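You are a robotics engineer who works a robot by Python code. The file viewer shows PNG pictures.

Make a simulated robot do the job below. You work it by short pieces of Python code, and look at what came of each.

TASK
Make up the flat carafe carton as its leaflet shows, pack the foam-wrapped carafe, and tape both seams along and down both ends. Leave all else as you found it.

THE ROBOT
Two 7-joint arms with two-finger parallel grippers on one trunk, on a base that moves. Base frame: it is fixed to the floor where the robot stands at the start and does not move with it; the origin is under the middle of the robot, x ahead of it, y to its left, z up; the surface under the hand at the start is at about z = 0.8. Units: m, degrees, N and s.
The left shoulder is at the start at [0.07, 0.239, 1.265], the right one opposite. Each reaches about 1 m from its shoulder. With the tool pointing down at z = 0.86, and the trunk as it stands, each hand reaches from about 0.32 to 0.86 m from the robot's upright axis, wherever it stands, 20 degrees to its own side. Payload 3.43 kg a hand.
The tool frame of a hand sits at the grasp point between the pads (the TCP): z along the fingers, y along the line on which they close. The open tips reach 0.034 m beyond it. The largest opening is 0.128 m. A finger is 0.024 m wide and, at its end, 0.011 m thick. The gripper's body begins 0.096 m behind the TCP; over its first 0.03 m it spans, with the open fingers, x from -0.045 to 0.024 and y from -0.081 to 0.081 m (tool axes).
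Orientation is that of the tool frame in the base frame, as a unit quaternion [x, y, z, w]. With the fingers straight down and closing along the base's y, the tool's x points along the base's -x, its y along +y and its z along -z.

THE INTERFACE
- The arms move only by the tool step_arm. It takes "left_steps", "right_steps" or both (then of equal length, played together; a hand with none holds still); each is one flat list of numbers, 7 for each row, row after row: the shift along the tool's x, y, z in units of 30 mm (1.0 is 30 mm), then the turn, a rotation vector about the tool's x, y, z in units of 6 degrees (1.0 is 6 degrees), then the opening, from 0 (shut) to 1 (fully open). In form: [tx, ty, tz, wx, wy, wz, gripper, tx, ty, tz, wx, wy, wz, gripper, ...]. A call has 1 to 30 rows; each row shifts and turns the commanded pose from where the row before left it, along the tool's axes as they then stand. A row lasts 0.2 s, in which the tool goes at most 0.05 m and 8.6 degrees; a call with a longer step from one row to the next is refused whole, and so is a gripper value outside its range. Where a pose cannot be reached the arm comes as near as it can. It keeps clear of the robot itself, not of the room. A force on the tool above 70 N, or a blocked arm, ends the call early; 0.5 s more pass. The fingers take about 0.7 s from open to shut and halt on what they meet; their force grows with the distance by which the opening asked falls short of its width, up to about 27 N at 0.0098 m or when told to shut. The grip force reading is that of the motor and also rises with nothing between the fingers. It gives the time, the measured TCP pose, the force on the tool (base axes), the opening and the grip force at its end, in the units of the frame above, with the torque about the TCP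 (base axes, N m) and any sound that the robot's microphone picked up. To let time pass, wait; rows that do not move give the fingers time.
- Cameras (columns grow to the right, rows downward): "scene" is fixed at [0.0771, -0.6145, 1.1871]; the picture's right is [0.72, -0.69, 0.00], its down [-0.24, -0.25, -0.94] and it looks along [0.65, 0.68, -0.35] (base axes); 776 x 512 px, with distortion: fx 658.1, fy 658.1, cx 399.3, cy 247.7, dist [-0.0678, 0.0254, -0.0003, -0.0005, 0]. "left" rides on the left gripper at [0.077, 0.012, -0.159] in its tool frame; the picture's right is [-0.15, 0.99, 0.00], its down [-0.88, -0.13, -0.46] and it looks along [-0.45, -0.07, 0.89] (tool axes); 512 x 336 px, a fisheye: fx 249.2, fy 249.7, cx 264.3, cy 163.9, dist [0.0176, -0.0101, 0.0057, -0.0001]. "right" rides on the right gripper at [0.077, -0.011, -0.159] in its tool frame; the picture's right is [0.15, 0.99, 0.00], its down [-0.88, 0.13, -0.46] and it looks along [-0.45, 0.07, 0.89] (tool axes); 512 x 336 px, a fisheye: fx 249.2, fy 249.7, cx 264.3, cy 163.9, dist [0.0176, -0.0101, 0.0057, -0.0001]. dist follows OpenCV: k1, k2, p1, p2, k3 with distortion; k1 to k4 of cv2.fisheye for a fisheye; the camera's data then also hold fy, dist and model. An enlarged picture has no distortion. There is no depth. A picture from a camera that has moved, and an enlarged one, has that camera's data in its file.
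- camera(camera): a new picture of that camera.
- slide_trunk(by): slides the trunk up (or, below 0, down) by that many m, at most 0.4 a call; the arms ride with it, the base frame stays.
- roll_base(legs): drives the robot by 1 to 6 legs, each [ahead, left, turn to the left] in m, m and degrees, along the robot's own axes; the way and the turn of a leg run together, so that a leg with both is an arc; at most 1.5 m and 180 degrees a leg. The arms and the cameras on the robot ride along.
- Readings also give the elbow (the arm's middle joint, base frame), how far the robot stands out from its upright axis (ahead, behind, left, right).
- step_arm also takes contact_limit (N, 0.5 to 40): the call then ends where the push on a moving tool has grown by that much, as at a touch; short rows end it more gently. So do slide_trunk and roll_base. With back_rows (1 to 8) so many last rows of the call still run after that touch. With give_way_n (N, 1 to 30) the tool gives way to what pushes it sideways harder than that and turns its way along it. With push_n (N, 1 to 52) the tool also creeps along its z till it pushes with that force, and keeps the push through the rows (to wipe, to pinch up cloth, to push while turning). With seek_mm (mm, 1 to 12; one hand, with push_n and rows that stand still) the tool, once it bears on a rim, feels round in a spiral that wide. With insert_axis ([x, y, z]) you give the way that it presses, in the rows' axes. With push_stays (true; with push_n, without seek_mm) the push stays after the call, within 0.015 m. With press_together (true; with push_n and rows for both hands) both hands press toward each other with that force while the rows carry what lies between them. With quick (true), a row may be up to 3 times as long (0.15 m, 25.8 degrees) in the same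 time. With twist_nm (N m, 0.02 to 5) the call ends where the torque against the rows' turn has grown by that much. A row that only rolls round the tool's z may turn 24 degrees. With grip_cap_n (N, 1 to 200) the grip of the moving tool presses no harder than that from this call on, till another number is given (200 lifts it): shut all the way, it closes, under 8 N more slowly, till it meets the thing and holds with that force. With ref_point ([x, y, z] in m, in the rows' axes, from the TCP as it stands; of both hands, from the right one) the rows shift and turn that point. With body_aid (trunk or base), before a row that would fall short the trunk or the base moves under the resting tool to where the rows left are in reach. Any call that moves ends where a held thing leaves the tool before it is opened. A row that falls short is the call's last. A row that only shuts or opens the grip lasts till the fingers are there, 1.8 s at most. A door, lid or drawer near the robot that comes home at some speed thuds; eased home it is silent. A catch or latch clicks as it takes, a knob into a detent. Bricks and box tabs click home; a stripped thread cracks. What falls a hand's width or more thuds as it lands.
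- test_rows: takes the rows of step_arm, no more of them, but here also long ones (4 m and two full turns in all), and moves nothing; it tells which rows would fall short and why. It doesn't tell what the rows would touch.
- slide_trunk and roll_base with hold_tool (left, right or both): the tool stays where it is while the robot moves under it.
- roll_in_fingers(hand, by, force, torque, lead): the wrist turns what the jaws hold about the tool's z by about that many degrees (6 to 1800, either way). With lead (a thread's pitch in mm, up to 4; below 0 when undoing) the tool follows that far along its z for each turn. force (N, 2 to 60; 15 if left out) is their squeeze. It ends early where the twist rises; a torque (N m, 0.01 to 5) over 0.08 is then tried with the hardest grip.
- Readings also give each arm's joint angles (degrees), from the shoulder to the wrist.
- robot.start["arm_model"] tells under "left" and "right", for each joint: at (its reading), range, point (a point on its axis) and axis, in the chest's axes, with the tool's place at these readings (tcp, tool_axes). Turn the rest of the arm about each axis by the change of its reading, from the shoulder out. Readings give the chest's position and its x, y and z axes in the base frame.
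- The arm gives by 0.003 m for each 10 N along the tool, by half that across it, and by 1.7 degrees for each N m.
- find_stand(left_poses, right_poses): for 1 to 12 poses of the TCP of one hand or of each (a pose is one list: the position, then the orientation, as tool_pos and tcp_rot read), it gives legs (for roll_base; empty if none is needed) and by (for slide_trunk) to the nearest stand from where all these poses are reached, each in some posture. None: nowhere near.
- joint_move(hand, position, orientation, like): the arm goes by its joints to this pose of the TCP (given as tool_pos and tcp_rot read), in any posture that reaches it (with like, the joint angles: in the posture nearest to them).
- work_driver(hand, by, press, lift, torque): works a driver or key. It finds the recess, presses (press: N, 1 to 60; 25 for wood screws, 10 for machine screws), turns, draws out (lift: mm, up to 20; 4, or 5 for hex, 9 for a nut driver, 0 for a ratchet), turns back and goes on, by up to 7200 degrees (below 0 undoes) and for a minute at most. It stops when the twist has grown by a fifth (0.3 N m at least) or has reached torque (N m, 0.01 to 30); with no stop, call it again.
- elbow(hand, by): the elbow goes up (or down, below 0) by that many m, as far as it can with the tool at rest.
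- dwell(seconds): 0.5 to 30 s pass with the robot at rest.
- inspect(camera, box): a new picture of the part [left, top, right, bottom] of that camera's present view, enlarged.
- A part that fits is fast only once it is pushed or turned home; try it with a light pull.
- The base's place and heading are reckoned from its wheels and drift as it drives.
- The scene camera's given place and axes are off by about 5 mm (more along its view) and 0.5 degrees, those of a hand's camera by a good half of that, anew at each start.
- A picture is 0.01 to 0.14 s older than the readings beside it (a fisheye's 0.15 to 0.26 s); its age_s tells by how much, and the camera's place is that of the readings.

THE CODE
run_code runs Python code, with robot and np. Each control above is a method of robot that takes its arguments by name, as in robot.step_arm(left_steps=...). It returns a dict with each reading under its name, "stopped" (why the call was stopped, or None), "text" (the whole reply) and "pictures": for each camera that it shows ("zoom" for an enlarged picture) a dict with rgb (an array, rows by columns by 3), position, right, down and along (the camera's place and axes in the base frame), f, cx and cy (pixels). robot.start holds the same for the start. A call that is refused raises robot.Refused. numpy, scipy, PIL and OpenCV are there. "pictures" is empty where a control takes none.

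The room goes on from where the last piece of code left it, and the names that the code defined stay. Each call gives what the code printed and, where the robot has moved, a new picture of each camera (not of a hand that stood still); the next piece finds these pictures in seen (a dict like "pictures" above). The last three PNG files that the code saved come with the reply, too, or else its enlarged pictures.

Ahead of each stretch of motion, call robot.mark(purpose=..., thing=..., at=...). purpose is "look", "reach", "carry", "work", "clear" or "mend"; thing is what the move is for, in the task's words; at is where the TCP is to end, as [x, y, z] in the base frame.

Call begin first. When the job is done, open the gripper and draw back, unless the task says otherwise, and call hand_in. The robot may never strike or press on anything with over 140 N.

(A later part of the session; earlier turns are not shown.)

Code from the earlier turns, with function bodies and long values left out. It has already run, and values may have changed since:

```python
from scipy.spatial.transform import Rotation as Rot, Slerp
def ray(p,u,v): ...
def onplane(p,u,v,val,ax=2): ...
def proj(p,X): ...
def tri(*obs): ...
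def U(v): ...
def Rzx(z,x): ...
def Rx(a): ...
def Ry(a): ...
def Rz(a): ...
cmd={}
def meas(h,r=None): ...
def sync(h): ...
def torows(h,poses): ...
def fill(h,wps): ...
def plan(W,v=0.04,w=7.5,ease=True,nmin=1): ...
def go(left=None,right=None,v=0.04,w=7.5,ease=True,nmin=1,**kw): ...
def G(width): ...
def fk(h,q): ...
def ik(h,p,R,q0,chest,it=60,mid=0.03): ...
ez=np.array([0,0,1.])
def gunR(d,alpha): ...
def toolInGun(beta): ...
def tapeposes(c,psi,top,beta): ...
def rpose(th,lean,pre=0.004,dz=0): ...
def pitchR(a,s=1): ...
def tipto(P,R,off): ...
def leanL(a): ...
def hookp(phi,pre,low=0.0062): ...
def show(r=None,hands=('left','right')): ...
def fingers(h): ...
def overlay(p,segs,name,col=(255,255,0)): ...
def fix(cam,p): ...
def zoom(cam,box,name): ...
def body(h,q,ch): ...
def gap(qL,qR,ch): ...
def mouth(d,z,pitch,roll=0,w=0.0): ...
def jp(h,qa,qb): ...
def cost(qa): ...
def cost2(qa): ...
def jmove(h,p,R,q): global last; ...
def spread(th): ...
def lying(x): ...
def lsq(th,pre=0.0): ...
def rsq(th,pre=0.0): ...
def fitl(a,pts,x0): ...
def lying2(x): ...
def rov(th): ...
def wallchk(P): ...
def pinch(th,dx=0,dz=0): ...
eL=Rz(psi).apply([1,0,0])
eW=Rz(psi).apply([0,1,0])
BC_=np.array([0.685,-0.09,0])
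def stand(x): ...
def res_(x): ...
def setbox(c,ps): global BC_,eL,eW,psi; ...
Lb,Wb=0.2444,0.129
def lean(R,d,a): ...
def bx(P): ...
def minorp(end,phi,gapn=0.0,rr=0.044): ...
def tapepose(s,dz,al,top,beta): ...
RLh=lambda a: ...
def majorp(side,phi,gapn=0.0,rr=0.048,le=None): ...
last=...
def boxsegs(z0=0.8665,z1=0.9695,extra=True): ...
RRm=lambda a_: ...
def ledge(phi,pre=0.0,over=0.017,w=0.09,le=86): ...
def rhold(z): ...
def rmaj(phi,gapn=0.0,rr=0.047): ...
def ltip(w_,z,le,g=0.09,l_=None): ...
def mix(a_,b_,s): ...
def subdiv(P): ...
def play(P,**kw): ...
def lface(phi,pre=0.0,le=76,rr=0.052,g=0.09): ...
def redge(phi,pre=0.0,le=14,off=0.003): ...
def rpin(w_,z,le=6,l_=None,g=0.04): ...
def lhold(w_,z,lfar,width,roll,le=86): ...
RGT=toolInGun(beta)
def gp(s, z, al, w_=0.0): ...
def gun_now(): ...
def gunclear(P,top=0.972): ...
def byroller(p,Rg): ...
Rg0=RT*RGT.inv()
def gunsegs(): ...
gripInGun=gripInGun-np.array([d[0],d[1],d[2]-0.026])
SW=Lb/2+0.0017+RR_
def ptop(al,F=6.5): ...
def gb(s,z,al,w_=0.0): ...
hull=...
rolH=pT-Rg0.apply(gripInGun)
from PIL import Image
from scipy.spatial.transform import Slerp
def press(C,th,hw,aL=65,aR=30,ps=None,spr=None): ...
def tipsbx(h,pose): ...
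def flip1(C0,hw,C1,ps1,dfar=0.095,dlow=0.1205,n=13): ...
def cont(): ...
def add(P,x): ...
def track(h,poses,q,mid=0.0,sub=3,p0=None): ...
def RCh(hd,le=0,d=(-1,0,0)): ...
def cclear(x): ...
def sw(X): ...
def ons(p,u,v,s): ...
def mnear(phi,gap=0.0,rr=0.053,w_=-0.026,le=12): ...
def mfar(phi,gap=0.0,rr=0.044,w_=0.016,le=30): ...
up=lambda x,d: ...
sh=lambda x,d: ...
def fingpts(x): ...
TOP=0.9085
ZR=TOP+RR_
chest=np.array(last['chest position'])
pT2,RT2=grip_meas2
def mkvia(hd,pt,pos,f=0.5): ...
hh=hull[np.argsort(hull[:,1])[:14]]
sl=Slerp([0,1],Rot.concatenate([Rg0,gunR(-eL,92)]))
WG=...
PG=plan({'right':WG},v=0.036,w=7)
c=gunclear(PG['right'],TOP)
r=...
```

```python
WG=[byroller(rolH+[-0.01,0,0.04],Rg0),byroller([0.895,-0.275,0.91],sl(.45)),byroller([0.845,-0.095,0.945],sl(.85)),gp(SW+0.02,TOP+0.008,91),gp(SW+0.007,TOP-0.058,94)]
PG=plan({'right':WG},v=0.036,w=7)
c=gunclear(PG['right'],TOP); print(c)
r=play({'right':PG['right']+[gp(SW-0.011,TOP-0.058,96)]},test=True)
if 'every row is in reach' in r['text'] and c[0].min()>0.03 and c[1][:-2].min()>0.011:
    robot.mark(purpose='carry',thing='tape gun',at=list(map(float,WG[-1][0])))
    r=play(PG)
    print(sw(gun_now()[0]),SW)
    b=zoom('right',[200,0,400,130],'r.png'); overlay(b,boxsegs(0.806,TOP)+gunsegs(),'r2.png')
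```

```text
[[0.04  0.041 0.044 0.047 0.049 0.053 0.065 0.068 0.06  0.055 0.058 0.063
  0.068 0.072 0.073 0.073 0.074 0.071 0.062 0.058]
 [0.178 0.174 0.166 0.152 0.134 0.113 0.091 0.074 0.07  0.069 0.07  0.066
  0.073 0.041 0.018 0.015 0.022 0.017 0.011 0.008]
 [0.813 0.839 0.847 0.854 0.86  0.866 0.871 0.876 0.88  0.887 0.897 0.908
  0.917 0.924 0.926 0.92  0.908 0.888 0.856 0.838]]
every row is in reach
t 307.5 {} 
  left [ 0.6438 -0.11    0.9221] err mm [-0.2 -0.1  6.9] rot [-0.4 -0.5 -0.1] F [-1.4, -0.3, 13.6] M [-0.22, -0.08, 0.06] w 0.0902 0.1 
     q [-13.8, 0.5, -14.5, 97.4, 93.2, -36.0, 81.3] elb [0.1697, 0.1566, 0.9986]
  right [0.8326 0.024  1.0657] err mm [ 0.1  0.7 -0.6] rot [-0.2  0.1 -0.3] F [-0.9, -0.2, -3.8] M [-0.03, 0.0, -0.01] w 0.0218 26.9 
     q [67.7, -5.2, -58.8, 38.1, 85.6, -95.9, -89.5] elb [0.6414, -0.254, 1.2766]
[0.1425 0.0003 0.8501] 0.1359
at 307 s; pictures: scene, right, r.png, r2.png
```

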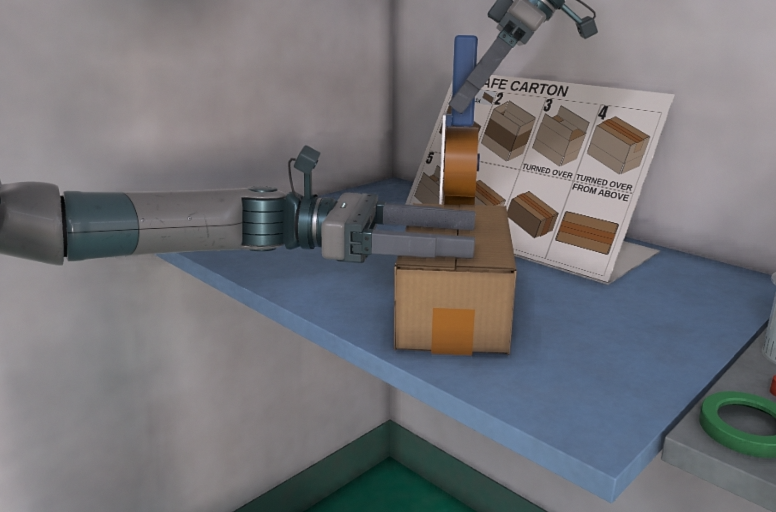

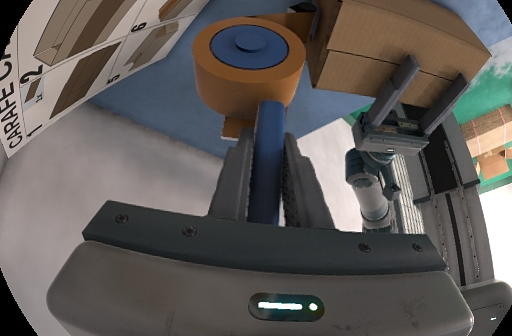

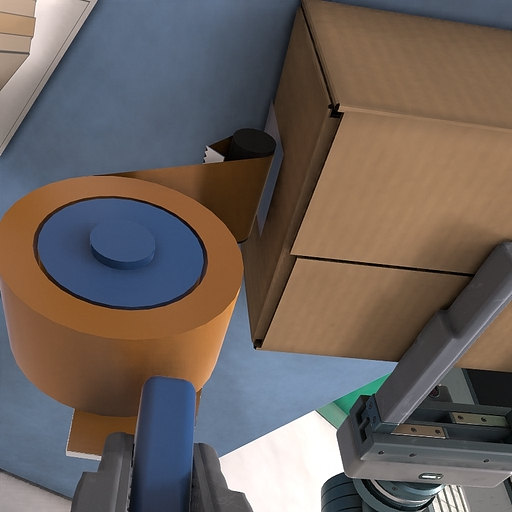

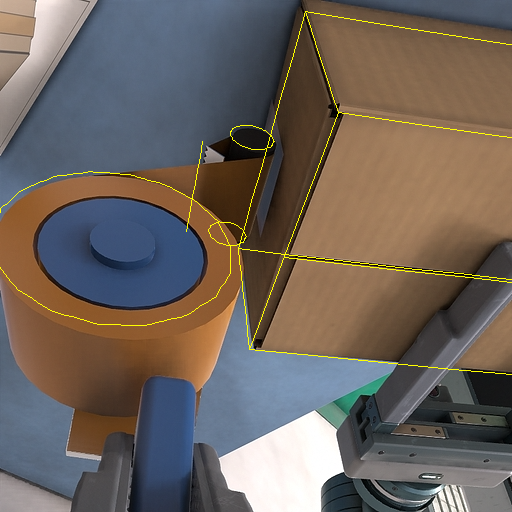

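```python
robot.mark(purpose='work',thing='tape',at=list(map(float,gp(0.045,ZR,76)[0])))
r=play({'right':[gp(SW,TOP-0.058,95),gp(SW-0.006,TOP-0.058,96),gp(SW-0.010,TOP-0.058,96)]})
f=np.array(last['right_force'])@eL; print('press',f,last.get('heard'))
if 3<f<10:
    r=play({'right':[gp(SW-0.010,TOP-d,96) for d in (0.054,0.045,0.033,0.022,0.015)]})
    print('press',np.array(last['right_force'])@eL,last.get('heard'))
b=zoom('right',[230,0,400,110],'r.png')
```

```text
t 308.4 {'heard': 'rip'} 
  left [ 0.6438 -0.11    0.922 ] err mm [-0.2 -0.1  6.8] rot [-0.4 -0.4 -0.1] F [-1.8, -0.9, 13.3] M [-0.22, -0.06, 0.02] w 0.0902 0.1 
     q [-13.9, 0.5, -14.5, 97.4, 93.2, -36.0, 81.2] elb [0.1687, 0.158, 0.9972]
  right [0.827  0.0193 1.0655] err mm [1.8 2.1 1. ] rot [ 1.4 -1.4 -0.1] F [4.3, 3.7, -3.7] M [0.76, -0.92, 0.05] w 0.022 27.0 
     q [66.6, -3.5, -58.5, 42.0, 85.6, -96.0, -87.9] elb [0.6413, -0.2654, 1.2697]
press 5.67185901150936 rip
t 309.9 {'heard': 'snap, rip'} 
  left [ 0.6438 -0.11    0.922 ] err mm [-0.2 -0.1  6.8] rot [-0.5 -0.4 -0.2] F [-2.0, -1.6, 13.6] M [-0.18, -0.1, 0.01] w 0.0902 0.0 
     q [-13.9, 0.5, -14.5, 97.3, 93.4, -36.0, 81.0] elb [0.175, 0.1584, 0.9978]
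  right [0.8269 0.0197 1.1091] err mm [1.7 2.5 1.6] rot [ 1.2 -1.4 -0. ] F [3.9, 3.8, -4.1] M [0.71, -0.78, 0.03] w 0.022 27.4 
     q [69.1, -2.3, -58.9, 46.0, 88.3, -98.1, -83.8] elb [0.6452, -0.2728, 1.2863]
press 5.427975971242161 snap, rip
at 310 s; pictures: scene, right, r.png
```

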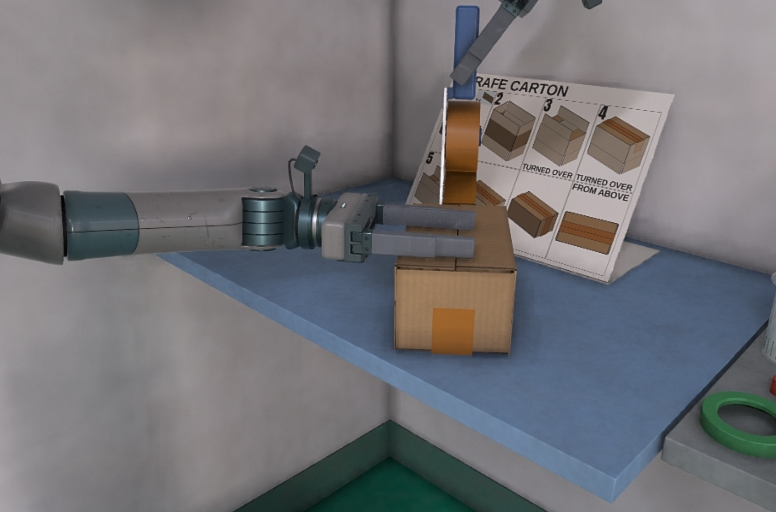

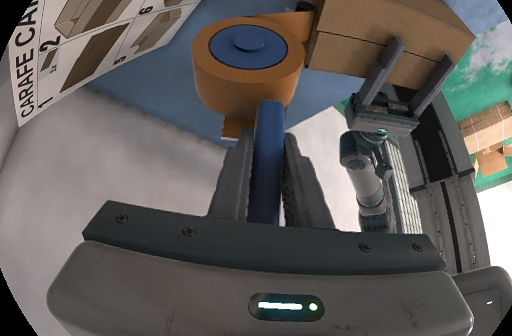

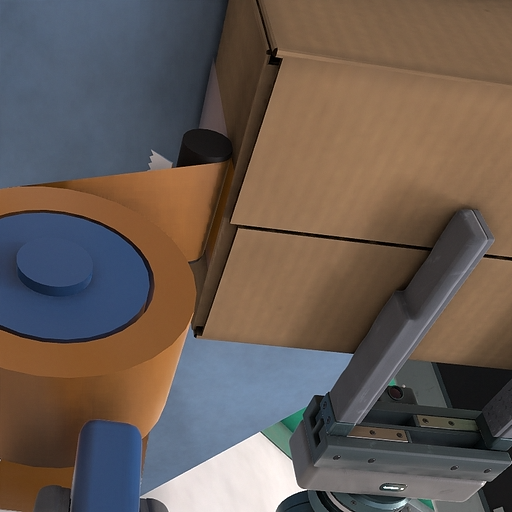

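```python
print([l for l in last['text'].split('\n') if 'heard' in l or 'snap' in l])
b=zoom('right',[275,0,335,50],'r.png')
overlay(b,[(BC_+eL*(Lb/2+0.002)-eW*0.03+ez*z,BC_+eL*(Lb/2+0.002)-eW*0.045+ez*z) for z in (0.803,0.82,0.84,0.86,0.88,0.90)],'r2.png')
```

```text
['heard: snap, rip']
at 310 s; pictures: r.png, r2.png
```

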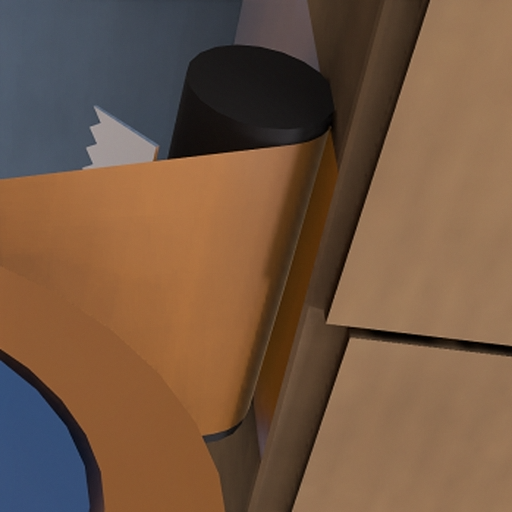

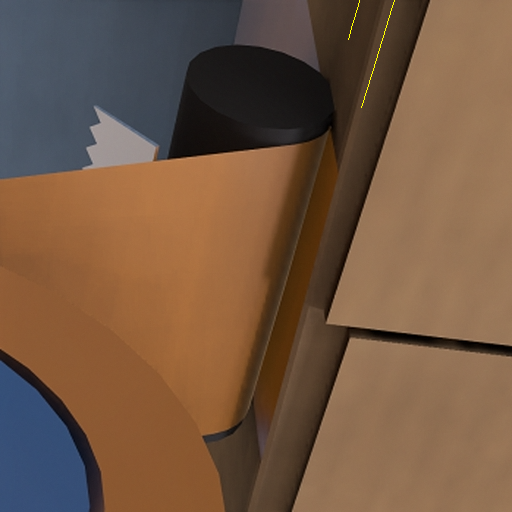

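```python
b=zoom('right',[282,0,338,14],'r.png')
im=b['rgb'].astype(float); Image.fromarray(np.clip(im*1.9,0,255).astype('uint8')).save('r.png')
b2=dict(b); b2['rgb']=np.clip(im*1.9,0,255).astype('uint8')
overlay(b2,[(BC_+eL*(Lb/2+0.002)-eW*0.027+ez*z,BC_+eL*(Lb/2+0.002)-eW*0.035+ez*z) for z in (0.803,0.82,0.84,0.86,0.88,0.90)],'r2.png')
```

```text
at 310 s; pictures: r.png, r2.png
```

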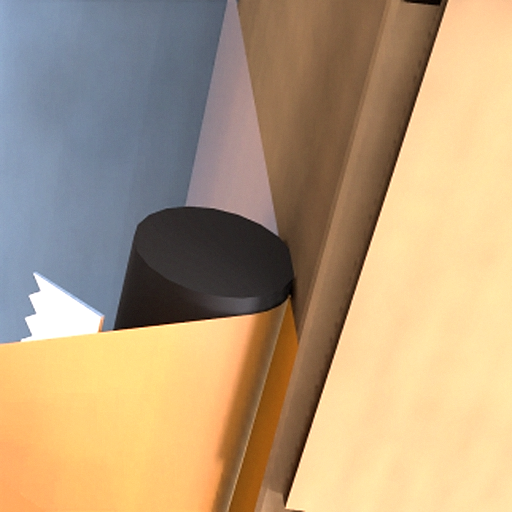

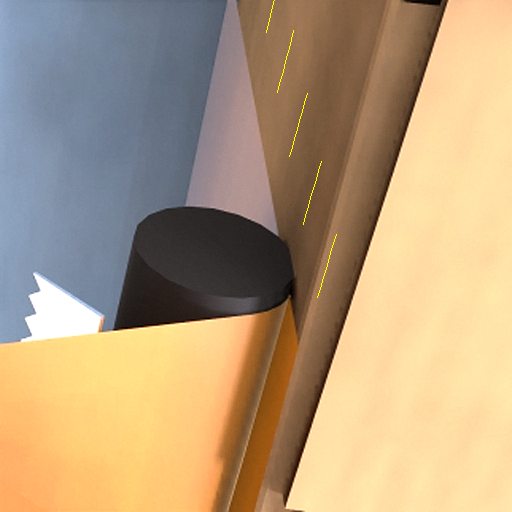

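```python
Pt=[gp(SW-.0105,TOP-.006,96),gp(SW-.012,TOP+.003,96),gp(SW-.018,ZR-.004,94),gp(SW-.03,ZR-.004,91)]
Pt+=[gp(s_,ZR-d_,al) for s_,d_,al in [(0.094,.004,88),(0.081,.0045,85),(0.068,.005,82),(0.056,.0055,79),(0.047,.006,77)]]
r=play({'right':Pt})
print(np.array(last['right_force'])@eL, sw(gun_now()[0]))
b=zoom('right',[200,0,380,100],'r.png')
pz=zoom('scene',[380,140,540,290],'z.png')
```

```text
t 312.1 {'heard': 'rip, rip'} 
  left [ 0.6438 -0.11    0.922 ] err mm [-0.2 -0.1  6.8] rot [-0.4 -0.4 -0.1] F [-0.6, -0.2, 13.6] M [-0.25, -0.12, -0.05] w 0.0902 0.1 
     q [-13.7, 0.6, -14.4, 97.1, 93.5, -36.1, 81.0] elb [0.174, 0.1578, 0.9984]
  right [ 0.7092 -0.0807  1.1402] err mm [ 0.6 -1.1  5.5] rot [ 0.3 -0.1  0. ] F [1.6, 0.7, 4.3] M [0.03, -0.19, -0.01] w 0.0216 27.1 
     q [53.4, 23.5, -50.6, 102.0, 87.4, -90.8, -67.9] elb [0.5754, -0.4658, 1.1987]
1.6781767603359505 [ 0.0476 -0.0006  0.9201]
at 312 s; pictures: scene, right, r.png, z.png
```

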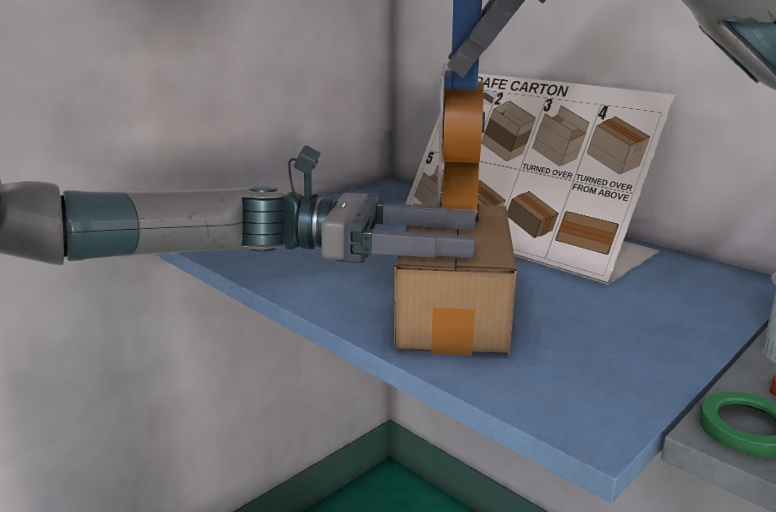

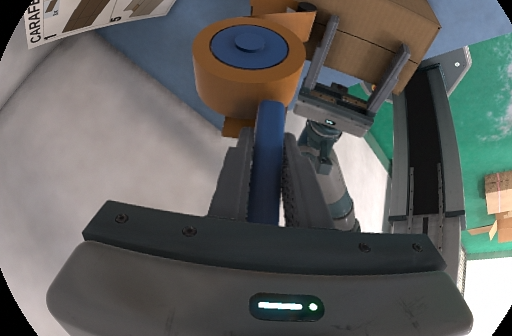

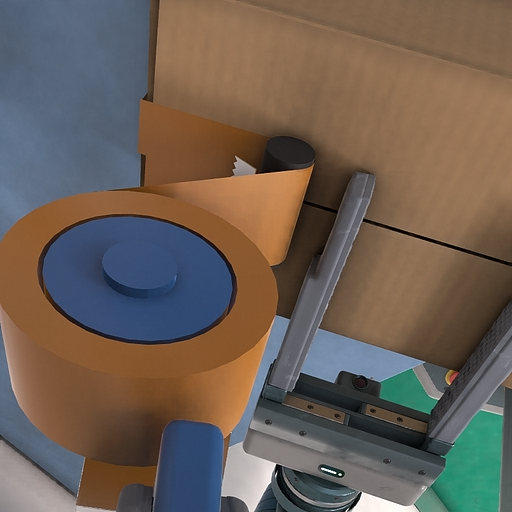

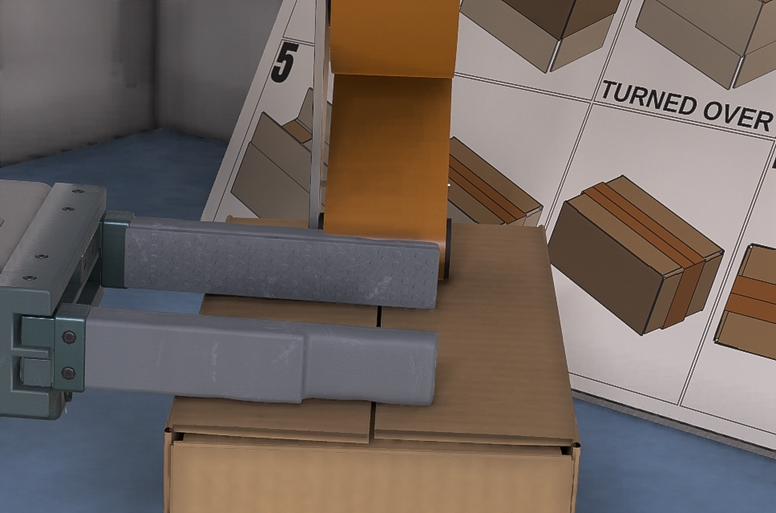

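```python
robot.mark(purpose='work',thing='carton',at=list(map(float,ltip(0.042,TOP-0.008,84)[0])))
r=play({'left':[ltip(-0.022,TOP+0.003,88),ltip(-0.019,TOP+0.007,88),ltip(0.004,TOP+0.008,86.5),ltip(0.028,TOP+0.008,85),ltip(0.041,TOP+0.006,84),ltip(0.042,TOP-0.002,84),ltip(0.042,TOP-0.008,84)]})
ss=[0.038,0.024,0.008,-0.008,-0.024,-0.040,-0.056,-0.072,-0.087,-0.100,-0.110]
als=np.interp(ss,[-0.11,0.047],[35,77])
Pt=[gp(s_,ZR-ptop(al,6.0),al) for s_,al in zip(ss,als)]
Pw=[gp(-0.119,ZR-ptop(34,6.0),34),gp(-0.126,ZR-0.015,34),gp(-SW+0.007,TOP-0.012,34),gp(-SW+0.0075,TOP-0.025,34),gp(-SW+0.0075,TOP-0.04,34),gp(-SW+0.0075,TOP-0.052,34)]
Pcut=[gp(-0.16,TOP-0.052,48),gp(-0.19,TOP-0.06,66),gp(-0.225,TOP-0.075,82)]
print(gunclear(Pw+Pcut,TOP))
r=play({'right':Pt+Pw+Pcut},test=True)
pz=zoom('scene',[380,140,540,290],'z.png')
```

```text
t 313.9 {} 
  left [ 0.6027 -0.0601  0.9248] err mm [-1.1  1.3  8.8] rot [-0.7 -0.6 -0. ] F [-0.5, 0.3, 12.2] M [-0.37, -0.22, -0.02] w 0.0902 0.1 
     q [-19.6, 6.7, -13.4, 105.3, 90.4, -35.3, 87.8] elb [0.13, 0.2027, 1.0078]
  right [ 0.7088 -0.0806  1.1402] err mm [ 0.2 -1.   5.5] rot [ 0.1 -0.   0.2] F [0.5, 0.7, 3.1] M [0.06, -0.11, -0.06] w 0.0216 27.2 
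     q [53.4, 23.5, -50.6, 102.0, 87.5, -90.8, -67.9] elb [0.5763, -0.4643, 1.1973]
[[ 0.332  0.336  0.336  0.331  0.326  0.322  0.347  0.363  0.356]
 [-0.006 -0.007 -0.006 -0.006 -0.006 -0.006  0.025  0.024  0.017]
 [ 0.898  0.893  0.884  0.871  0.856  0.844  0.844  0.837  0.821]]
every row is in reach
at 314 s; pictures: scene, left, z.png
```

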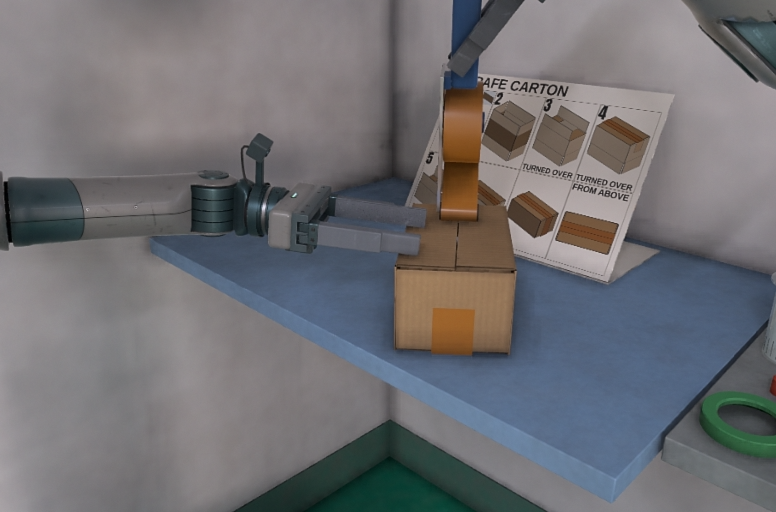

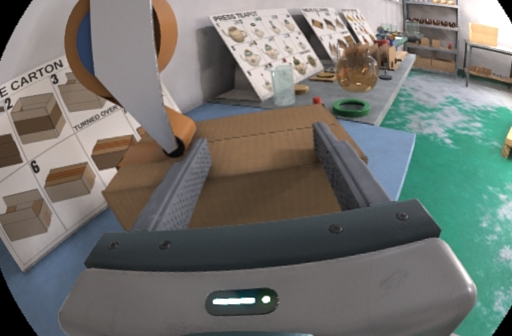

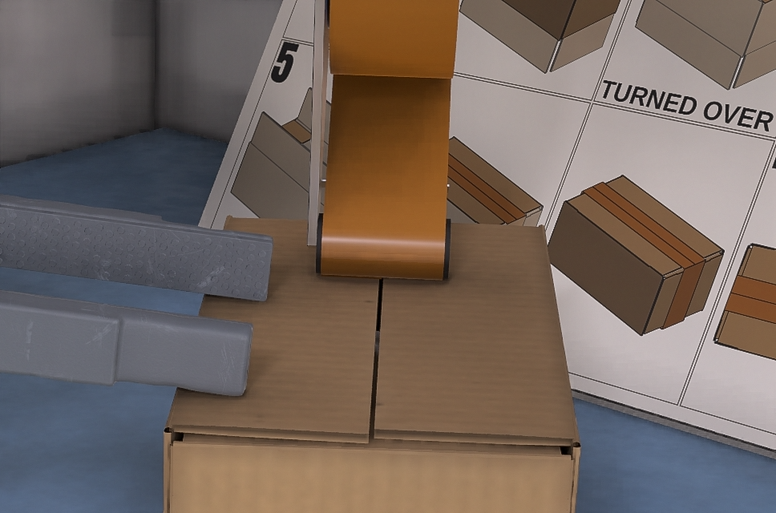

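```python
robot.mark(purpose='work',thing='tape',at=list(map(float,Pw[-1][0])))
r=play({'right':Pt})
print(np.array(last['right_force'])@eL, sw(gun_now()[0]))
pz=zoom('scene',[380,170,540,370],'z.png')
a=zoom('left',[150,60,440,230],'l.png')
```

```text
t 316.7 {'heard': 'rip, rip'} 
  left [ 0.6022 -0.0615  0.9243] err mm [-1.6 -0.1  8.3] rot [-0.8 -0.6 -0.1] F [-1.4, 0.7, 11.7] M [-0.33, -0.22, 0.03] w 0.0902 0.1 
     q [-19.5, 6.6, -13.3, 105.0, 90.8, -35.5, 87.5] elb [0.1304, 0.2045, 1.0074]
  right [ 0.4781 -0.2718  1.0664] err mm [ 0.1 -0.8  4.8] rot [ 1.1 -1.2 -0. ] F [-0.4, -0.3, 4.6] M [0.74, -0.83, -0.01] w 0.0217 27.1 
     q [-15.6, 72.5, -26.4, 136.5, 103.9, -27.5, -136.1] elb [0.2306, -0.7237, 1.2751]
-0.4993901672734373 [-0.1062 -0.0004  0.9194]
at 317 s; pictures: scene, right, z.png, l.png
```

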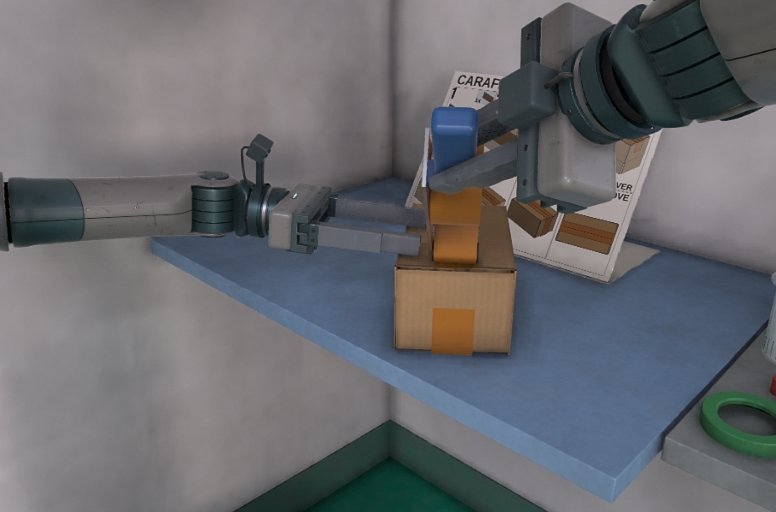

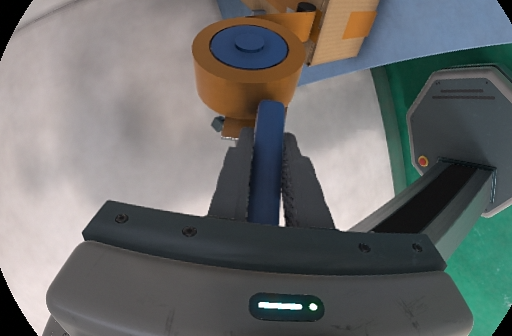

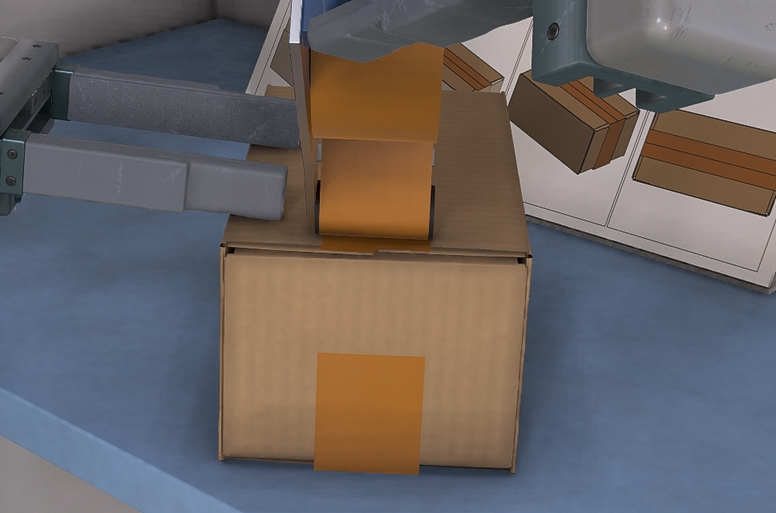

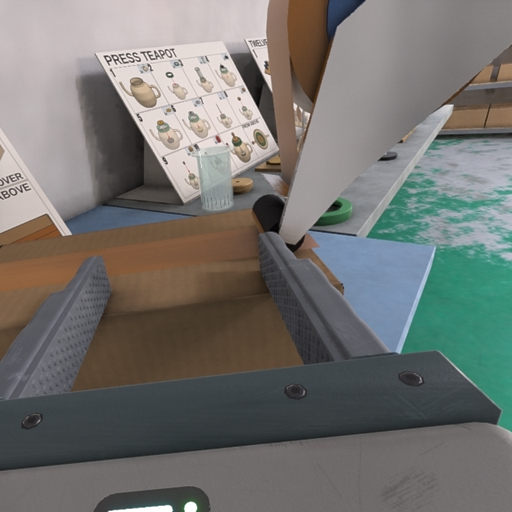

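```python
Pw=[gp(-0.119,ZR-ptop(34,5.5),34),gp(-0.126,ZR-0.014,34),gp(-SW+0.007,TOP-0.011,34),gp(-SW+0.0075,TOP-0.021,34),gp(-SW+0.0075,TOP-0.031,34),gp(-SW+0.0075,TOP-0.040,34)]
r=play({'right':Pw})
print(np.array(last['right_force'])@eL, sw(gun_now()[0]))
pz=zoom('scene',[380,190,540,370],'z.png')
b=zoom('right',[250,0,370,70],'r.png')
```

```text
t 318.5 {'heard': 'rip'} 
  left [ 0.6021 -0.0611  0.9246] err mm [-1.7  0.3  8.6] rot [-0.8 -0.6 -0.1] F [0.5, 0.2, 11.6] M [-0.35, -0.16, 0.03] w 0.0902 0.1 
     q [-19.5, 6.6, -13.3, 105.1, 90.7, -35.4, 87.7] elb [0.1304, 0.2045, 1.0074]
  right [ 0.4606 -0.2826  1.026 ] err mm [-1.2  1.8  8.7] rot [ 2.1 -2.7  0.4] F [-2.5, -0.3, 7.9] M [1.26, -1.36, 0.24] w 0.0309 27.4 
     q [-24.3, 68.5, -22.6, 130.6, 113.4, -29.0, -155.1] elb [0.1978, -0.7093, 1.2552]
-2.115129232871917 [-0.1197  0.0032  0.8871]
at 319 s; pictures: scene, right, z.png, r.png
```

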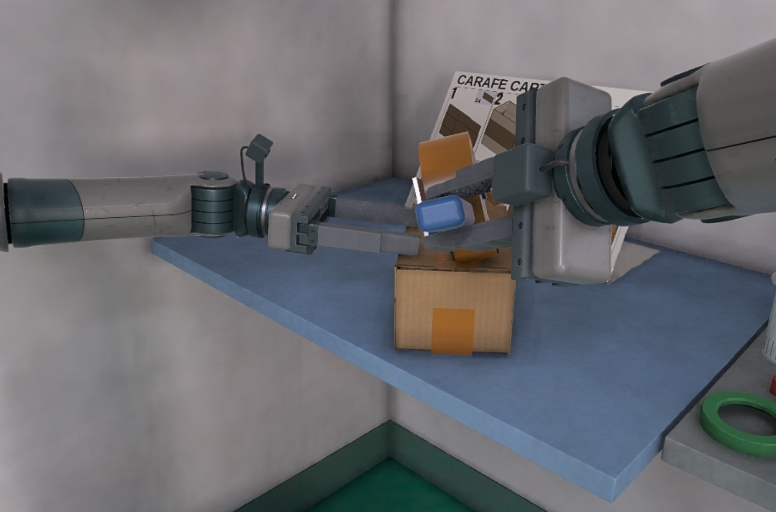

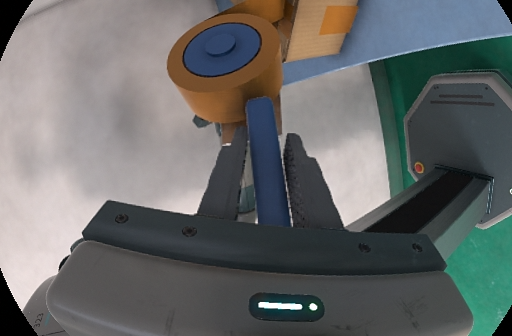

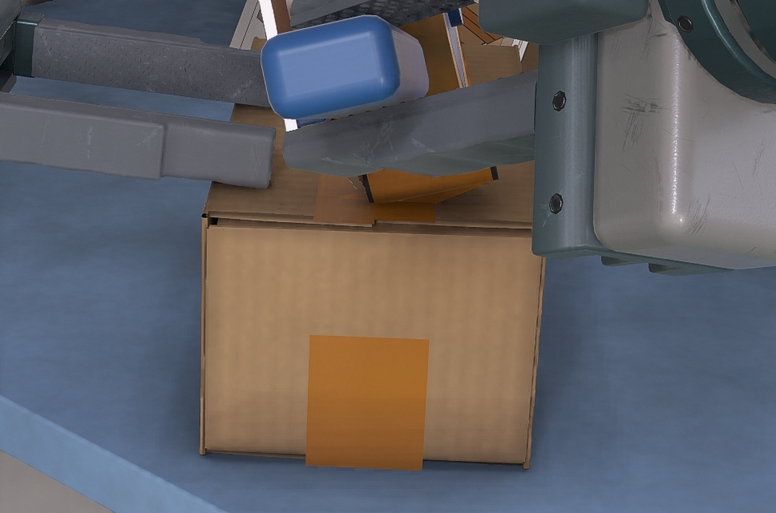

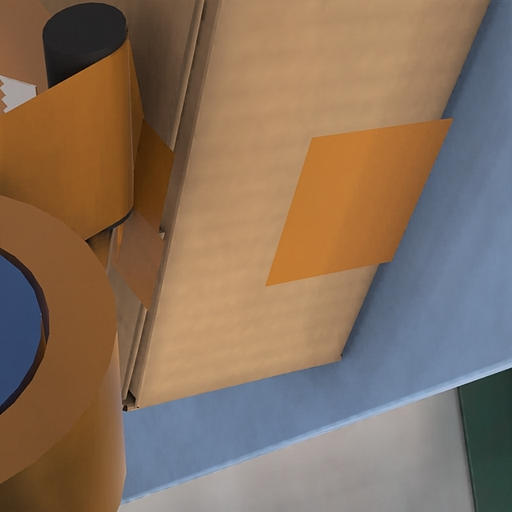

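```python
robot.mark(purpose='mend',thing='tape gun',at=list(map(float,gp(-0.12,ZR-0.004,34)[0])))
r=play({'right':[gp(-SW+0.0075,TOP-0.031,34),gp(-SW+0.008,TOP-0.02,34),gp(-0.126,TOP-0.008,34),gp(-0.122,TOP+0.002,34),gp(-0.119,ZR-0.005,34)]})
print(np.array(last['right_force'])@eL, sw(gun_now()[0]))
pz=zoom('scene',[380,90,560,310],'z.png'); overlay(pz,gunsegs(),'z.png')
b=zoom('right',[220,0,340,80],'r.png'); overlay(b,gunsegs(),'r.png')
a=zoom('left',[220,0,440,200],'l.png'); overlay(a,gunsegs(),'l.png')
```

```text
t 320.0 {} 
  left [ 0.604  -0.0614  0.9239] err mm [0.2 0.  7.9] rot [-0.8 -0.6 -0.1] F [0.3, -0.7, 11.2] M [-0.31, -0.21, -0.02] w 0.0902 0.0 
     q [-19.5, 6.6, -13.3, 105.1, 90.8, -35.5, 87.6] elb [0.1304, 0.2045, 1.0074]
  right [ 0.4706 -0.2795  1.0681] err mm [ 1.5 -1.1  3.8] rot [-0.  -0.3 -0.3] F [0.2, -0.1, 0.3] M [0.13, -0.31, -0.15] w 0.0218 26.6 
     q [-19.0, 75.4, -25.3, 137.0, 107.4, -25.1, -140.2] elb [0.2316, -0.727, 1.296]
0.09000312925781927 [-0.1178 -0.0034  0.92  ]
at 320 s; pictures: scene, right, z.png, r.png, l.png
```

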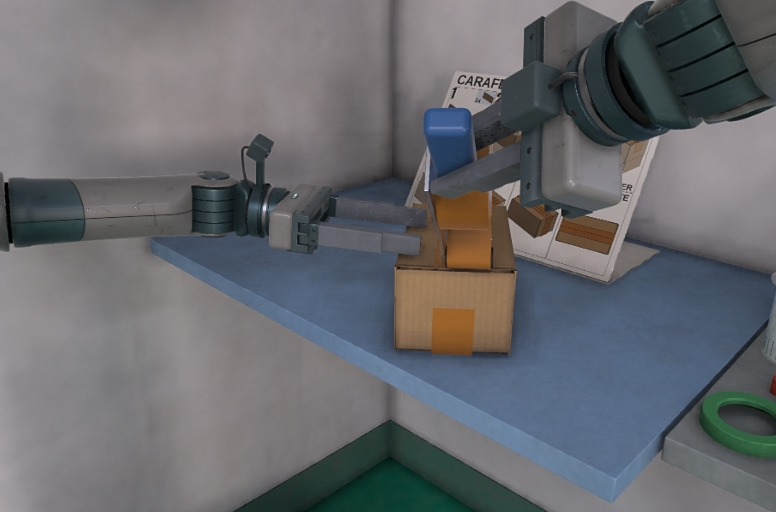

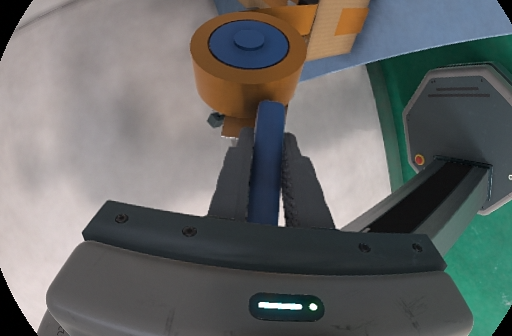

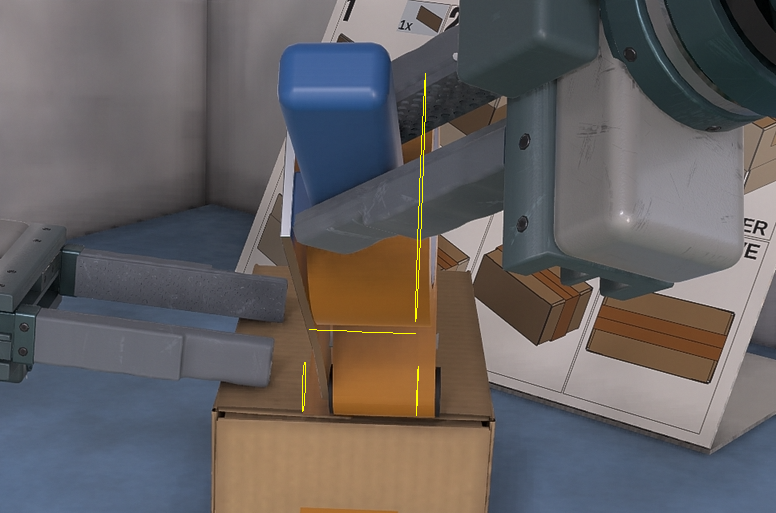

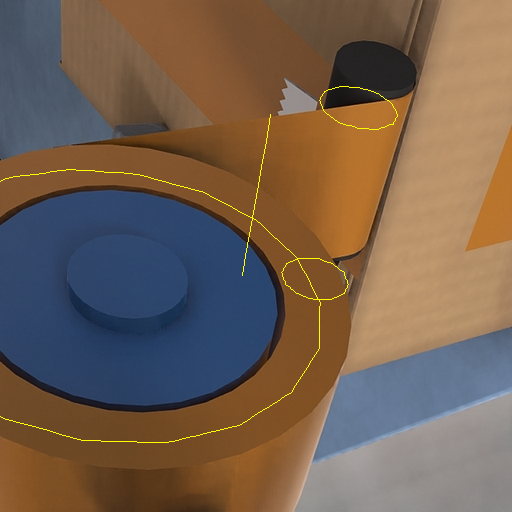

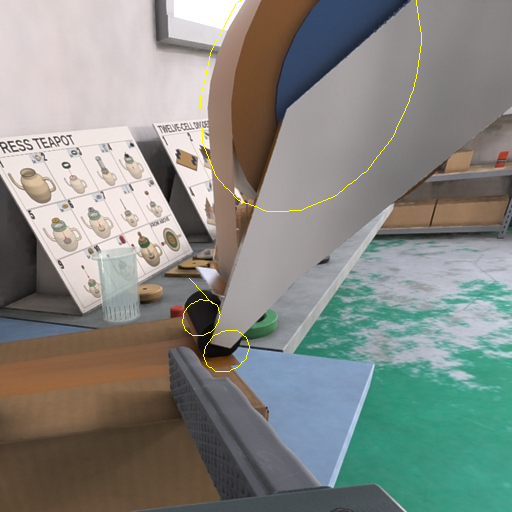

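```python
from scipy.optimize import least_squares
pr_,Rg_=gun_now()
def ongun(u,v,n):
    o,d=ray(b,u,v); o=Rg_.inv().apply(o-pr_); d=Rg_.inv().apply(d); return o+d*(n-o[2])/d[2]
ref=np.array([ongun(367,108,0.028),ongun(132,282,0.034),ongun(281,114,0.025)]); print(ref)
obs=np.array([(376,66),(127,276),(286,79)])
def mv(x,X): return Rot.from_rotvec([0,x[0],x[3]]).apply(X-gripInGun)+gripInGun+[x[1],0,x[2]]
def resid(x):
    r1=(proj(b,pr_+Rg_.apply(mv(x,ref)))-obs).ravel()
    r2=proj(pz,pr_+Rg_.apply(mv(x,np.array([[0,0,0.028],[0,0,-0.028]]))))[:,0]-[440,330]
    return np.r_[r1,r2,x[3]*100]
s_=least_squares(resid,np.zeros(4)); xs=s_.x; print(np.degrees(xs[[0,3]]),xs[1:3],s_.fun.round(1))
print('roller',sw(pr_+Rg_.apply(mv(xs,np.zeros((1,3))))[0]))
print(proj(pz,pr_+Rg_.apply(mv(xs,np.array([[-0.285,0.032,0],[-0.165,0.032,0]])))))
```

```text
[[-0.0017 -0.0022  0.028 ]
 [-0.1111  0.0559  0.034 ]
 [-0.0071  0.023   0.025 ]]
[-4.0497  0.2606] [-0.0013 -0.0039] [-0.6  2.7  1.9  0.3 -0.7 -2.9  4.1 -3.8  0.5]
roller [-0.1184 -0.0149  0.9216]
[[323.6218  82.194 ]
 [357.8707 211.115 ]]
at 320 s; pictures: none, as the robot has not moved
```

```python
rolH2=pT2-Rg0.apply(gripInGun)
Q_=Rot.from_rotvec([0,xs[0],xs[3]]); m0=mv(xs,np.zeros((1,3)))[0]
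old_grip=(gripInGun.copy(),RGT)
gripInGun=Q_.inv().apply(gripInGun-m0); RGT=Q_.inv()*RGT
print(sw(gun_now()[0]),gripInGun)
Pw=[gp(-0.121,ZR+0.002,35,-0.008),gp(-0.128,ZR+0.002,35,-0.001),gp(-SW-0.001,ZR-0.004,35),gp(-SW-0.002,TOP-0.002,35),gp(-SW-0.001,TOP-0.009,35),gp(-SW+0.004,TOP-0.010,35),gp(-SW+0.0075,TOP-0.010,35)]
Pd=[gp(-SW+0.009,TOP-d_,35) for d_ in (0.02,0.03,0.04,0.05)]
Pcut=[gp(-0.16,TOP-0.052,48),gp(-0.19,TOP-0.06,66),gp(-0.225,TOP-0.075,82)]
r=play({'right':Pw+Pd+Pcut},test=True)
if 'every row is in reach' in r['text']:
    robot.mark(purpose='work',thing='tape',at=list(map(float,Pd[-1][0])))
    r=play({'right':Pw})
    print(np.array(last['right_force'])@eL, sw(gun_now()[0]))
    pz=zoom('scene',[380,190,540,370],'z.png')
    b=zoom('right',[250,0,370,70],'r.png')
```

```text
[-0.1184 -0.0149  0.9216] [-0.217   0.032   0.0101]
every row is in reach
t 321.8 {} 
  left [ 0.604  -0.0615  0.9239] err mm [ 0.2 -0.1  7.9] rot [-0.8 -0.6  0.1] F [-0.7, 0.4, 11.5] M [-0.33, -0.15, -0.02] w 0.0902 0.1 
     q [-19.5, 6.6, -13.3, 105.0, 90.8, -35.5, 87.6] elb [0.1304, 0.2045, 1.0074]
  right [ 0.4659 -0.2876  1.0515] err mm [-1.4 -2.8  2.3] rot [-0.8  1.2  0.1] F [-3.1, -3.1, -4.2] M [-0.64, 0.66, 0.08] w 0.0217 26.9 
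     q [-16.9, 73.0, -25.2, 132.7, 112.6, -33.8, -143.5] elb [0.2288, -0.7237, 1.2804]
-4.365318854943728 [-0.1351 -0.0007  0.8968]
at 322 s; pictures: scene, right, z.png, r.png
```

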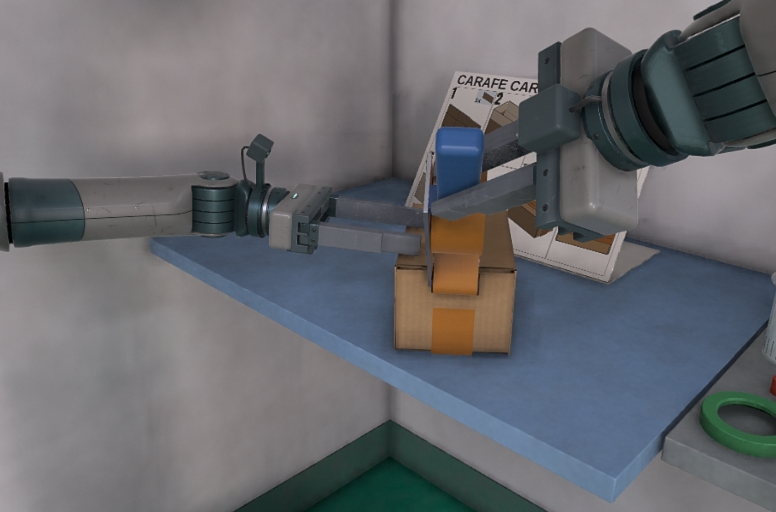

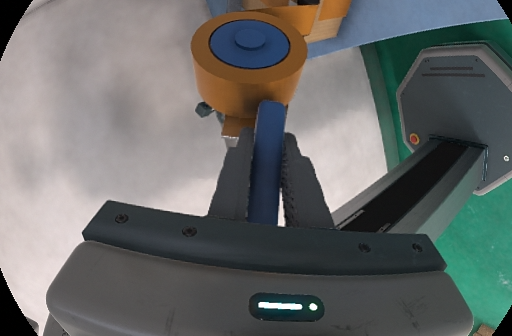

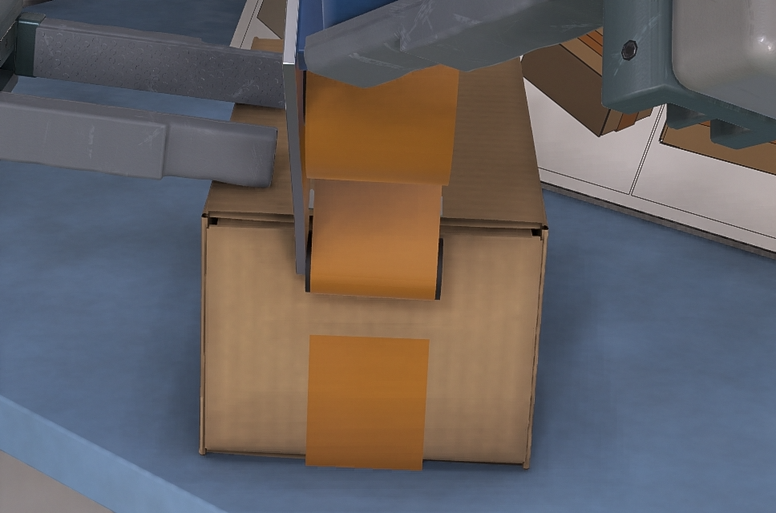

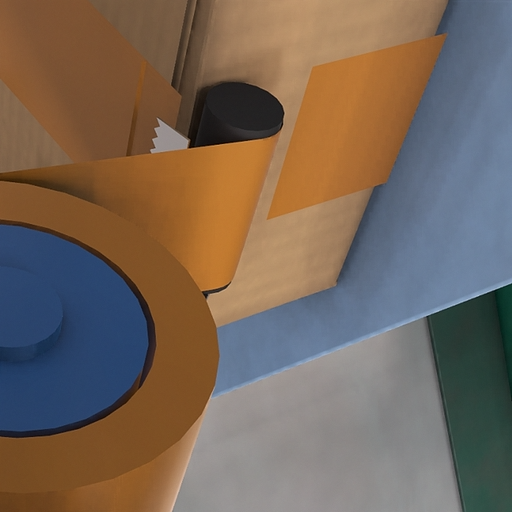

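```python
r=play({'right':[gp(-SW+0.0095,TOP-d_,35) for d_ in (0.012,0.02,0.028,0.036,0.042)]})
print(np.array(last['right_force'])@eL, sw(gun_now()[0]))
pz=zoom('scene',[380,190,540,370],'z.png')
b=zoom('right',[240,0,360,70],'r.png')
```

```text
t 323.1 {'heard': 'rip'} 
  left [ 0.6037 -0.0615  0.9239] err mm [-0.1 -0.1  7.9] rot [-0.8 -0.6  0.1] F [0.8, -0.3, 11.7] M [-0.3, -0.18, 0.01] w 0.0902 0.0 
     q [-19.5, 6.6, -13.2, 105.0, 90.8, -35.5, 87.5] elb [0.1304, 0.2045, 1.0074]
  right [ 0.4656 -0.2871  1.0203] err mm [-3.2 -3.5  3.1] rot [-1.   1.2  0.2] F [-5.0, -3.7, -3.8] M [-0.76, 0.87, 0.06] w 0.0218 27.0 
     q [-16.3, 69.1, -26.9, 128.9, 110.8, -35.8, -145.7] elb [0.2241, -0.7136, 1.2518]
-6.210438700042187 [-0.1352 -0.0001  0.8654]
at 323 s; pictures: scene, right, z.png, r.png
```

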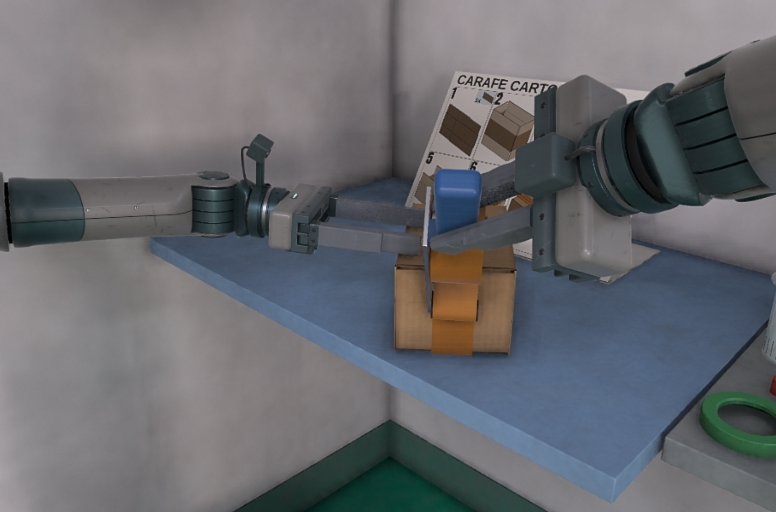

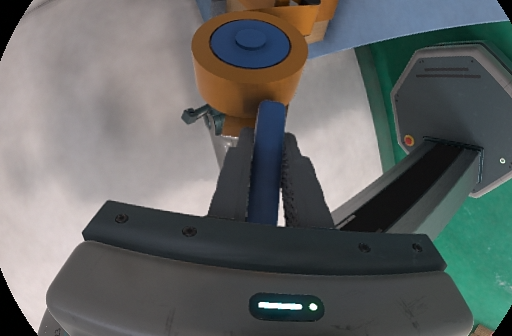

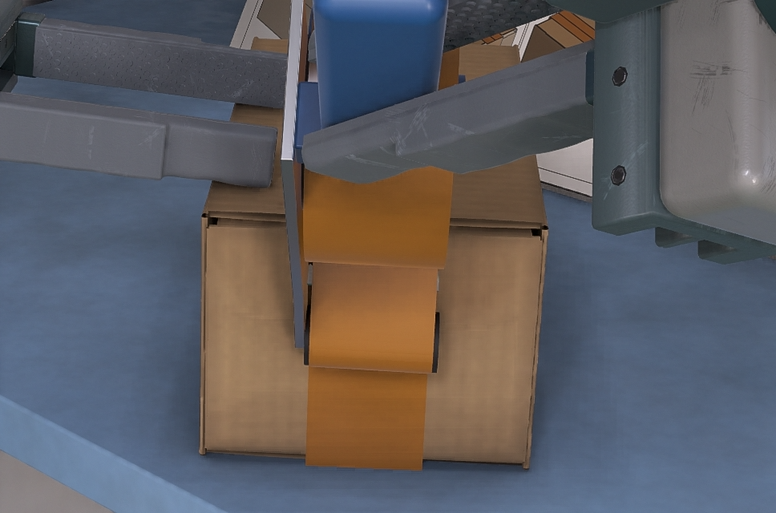

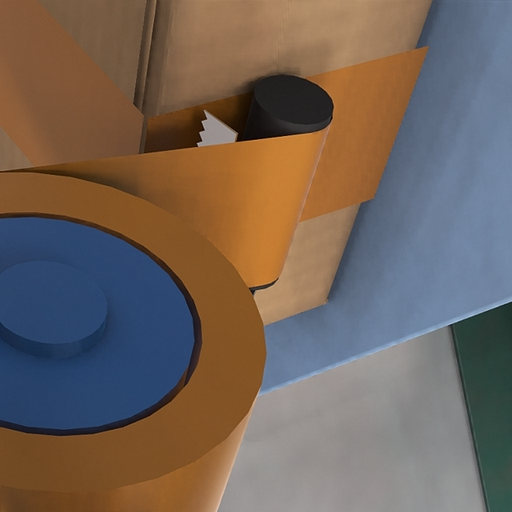

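```python
robot.mark(purpose='work',thing='tape',at=list(map(float,Pcut[-1][0])))
pre_=[gp(-SW+0.0095,TOP-0.048,35),gp(-SW+0.001,TOP-0.049,35)]
sv=cmd['right']; cmd['right']=pre_[-1]
Pc=plan({'right':[gp(-0.16,TOP-0.052,48),gp(-0.193,TOP-0.06,66),gp(-0.228,TOP-0.077,82)]},v=0.03,w=7); cmd['right']=sv
Pc['right']=pre_+Pc['right']; print(gunclear(Pc['right'],TOP))
r=play(Pc)
pz=zoom('scene',[380,190,540,370],'z.png')
b=zoom('right',[130,0,360,110],'r.png')
```

```text
[[ 0.322  0.328  0.332  0.34   0.348  0.356  0.364  0.364  0.362  0.359
   0.358]
 [-0.008  0.     0.005  0.015  0.027  0.031  0.031  0.022  0.022  0.017
   0.018]
 [ 0.848  0.847  0.847  0.846  0.843  0.842  0.84   0.835  0.828  0.822
   0.819]]
t 325.9 {'heard': 'snap'} 
  left [ 0.6045 -0.0613  0.9239] err mm [0.7 0.1 7.9] rot [-0.7 -0.6 -0.1] F [0.7, -0.1, 12.2] M [-0.31, -0.2, -0.04] w 0.0902 0.1 
     q [-19.5, 6.6, -13.3, 105.1, 90.8, -35.4, 87.4] elb [0.1282, 0.2015, 1.0096]
  right [ 0.515  -0.2455  1.0547] err mm [0.6 0.2 3.9] rot [ 0.1 -0.1  0.1] F [0.5, -0.2, -4.6] M [-0.13, 0.06, 0.01] w 0.0217 27.1 
     q [27.5, 52.6, -45.1, 128.9, 91.9, -82.2, -73.1] elb [0.3914, -0.6423, 1.1846]
at 326 s; pictures: scene, right, z.png, r.png
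```

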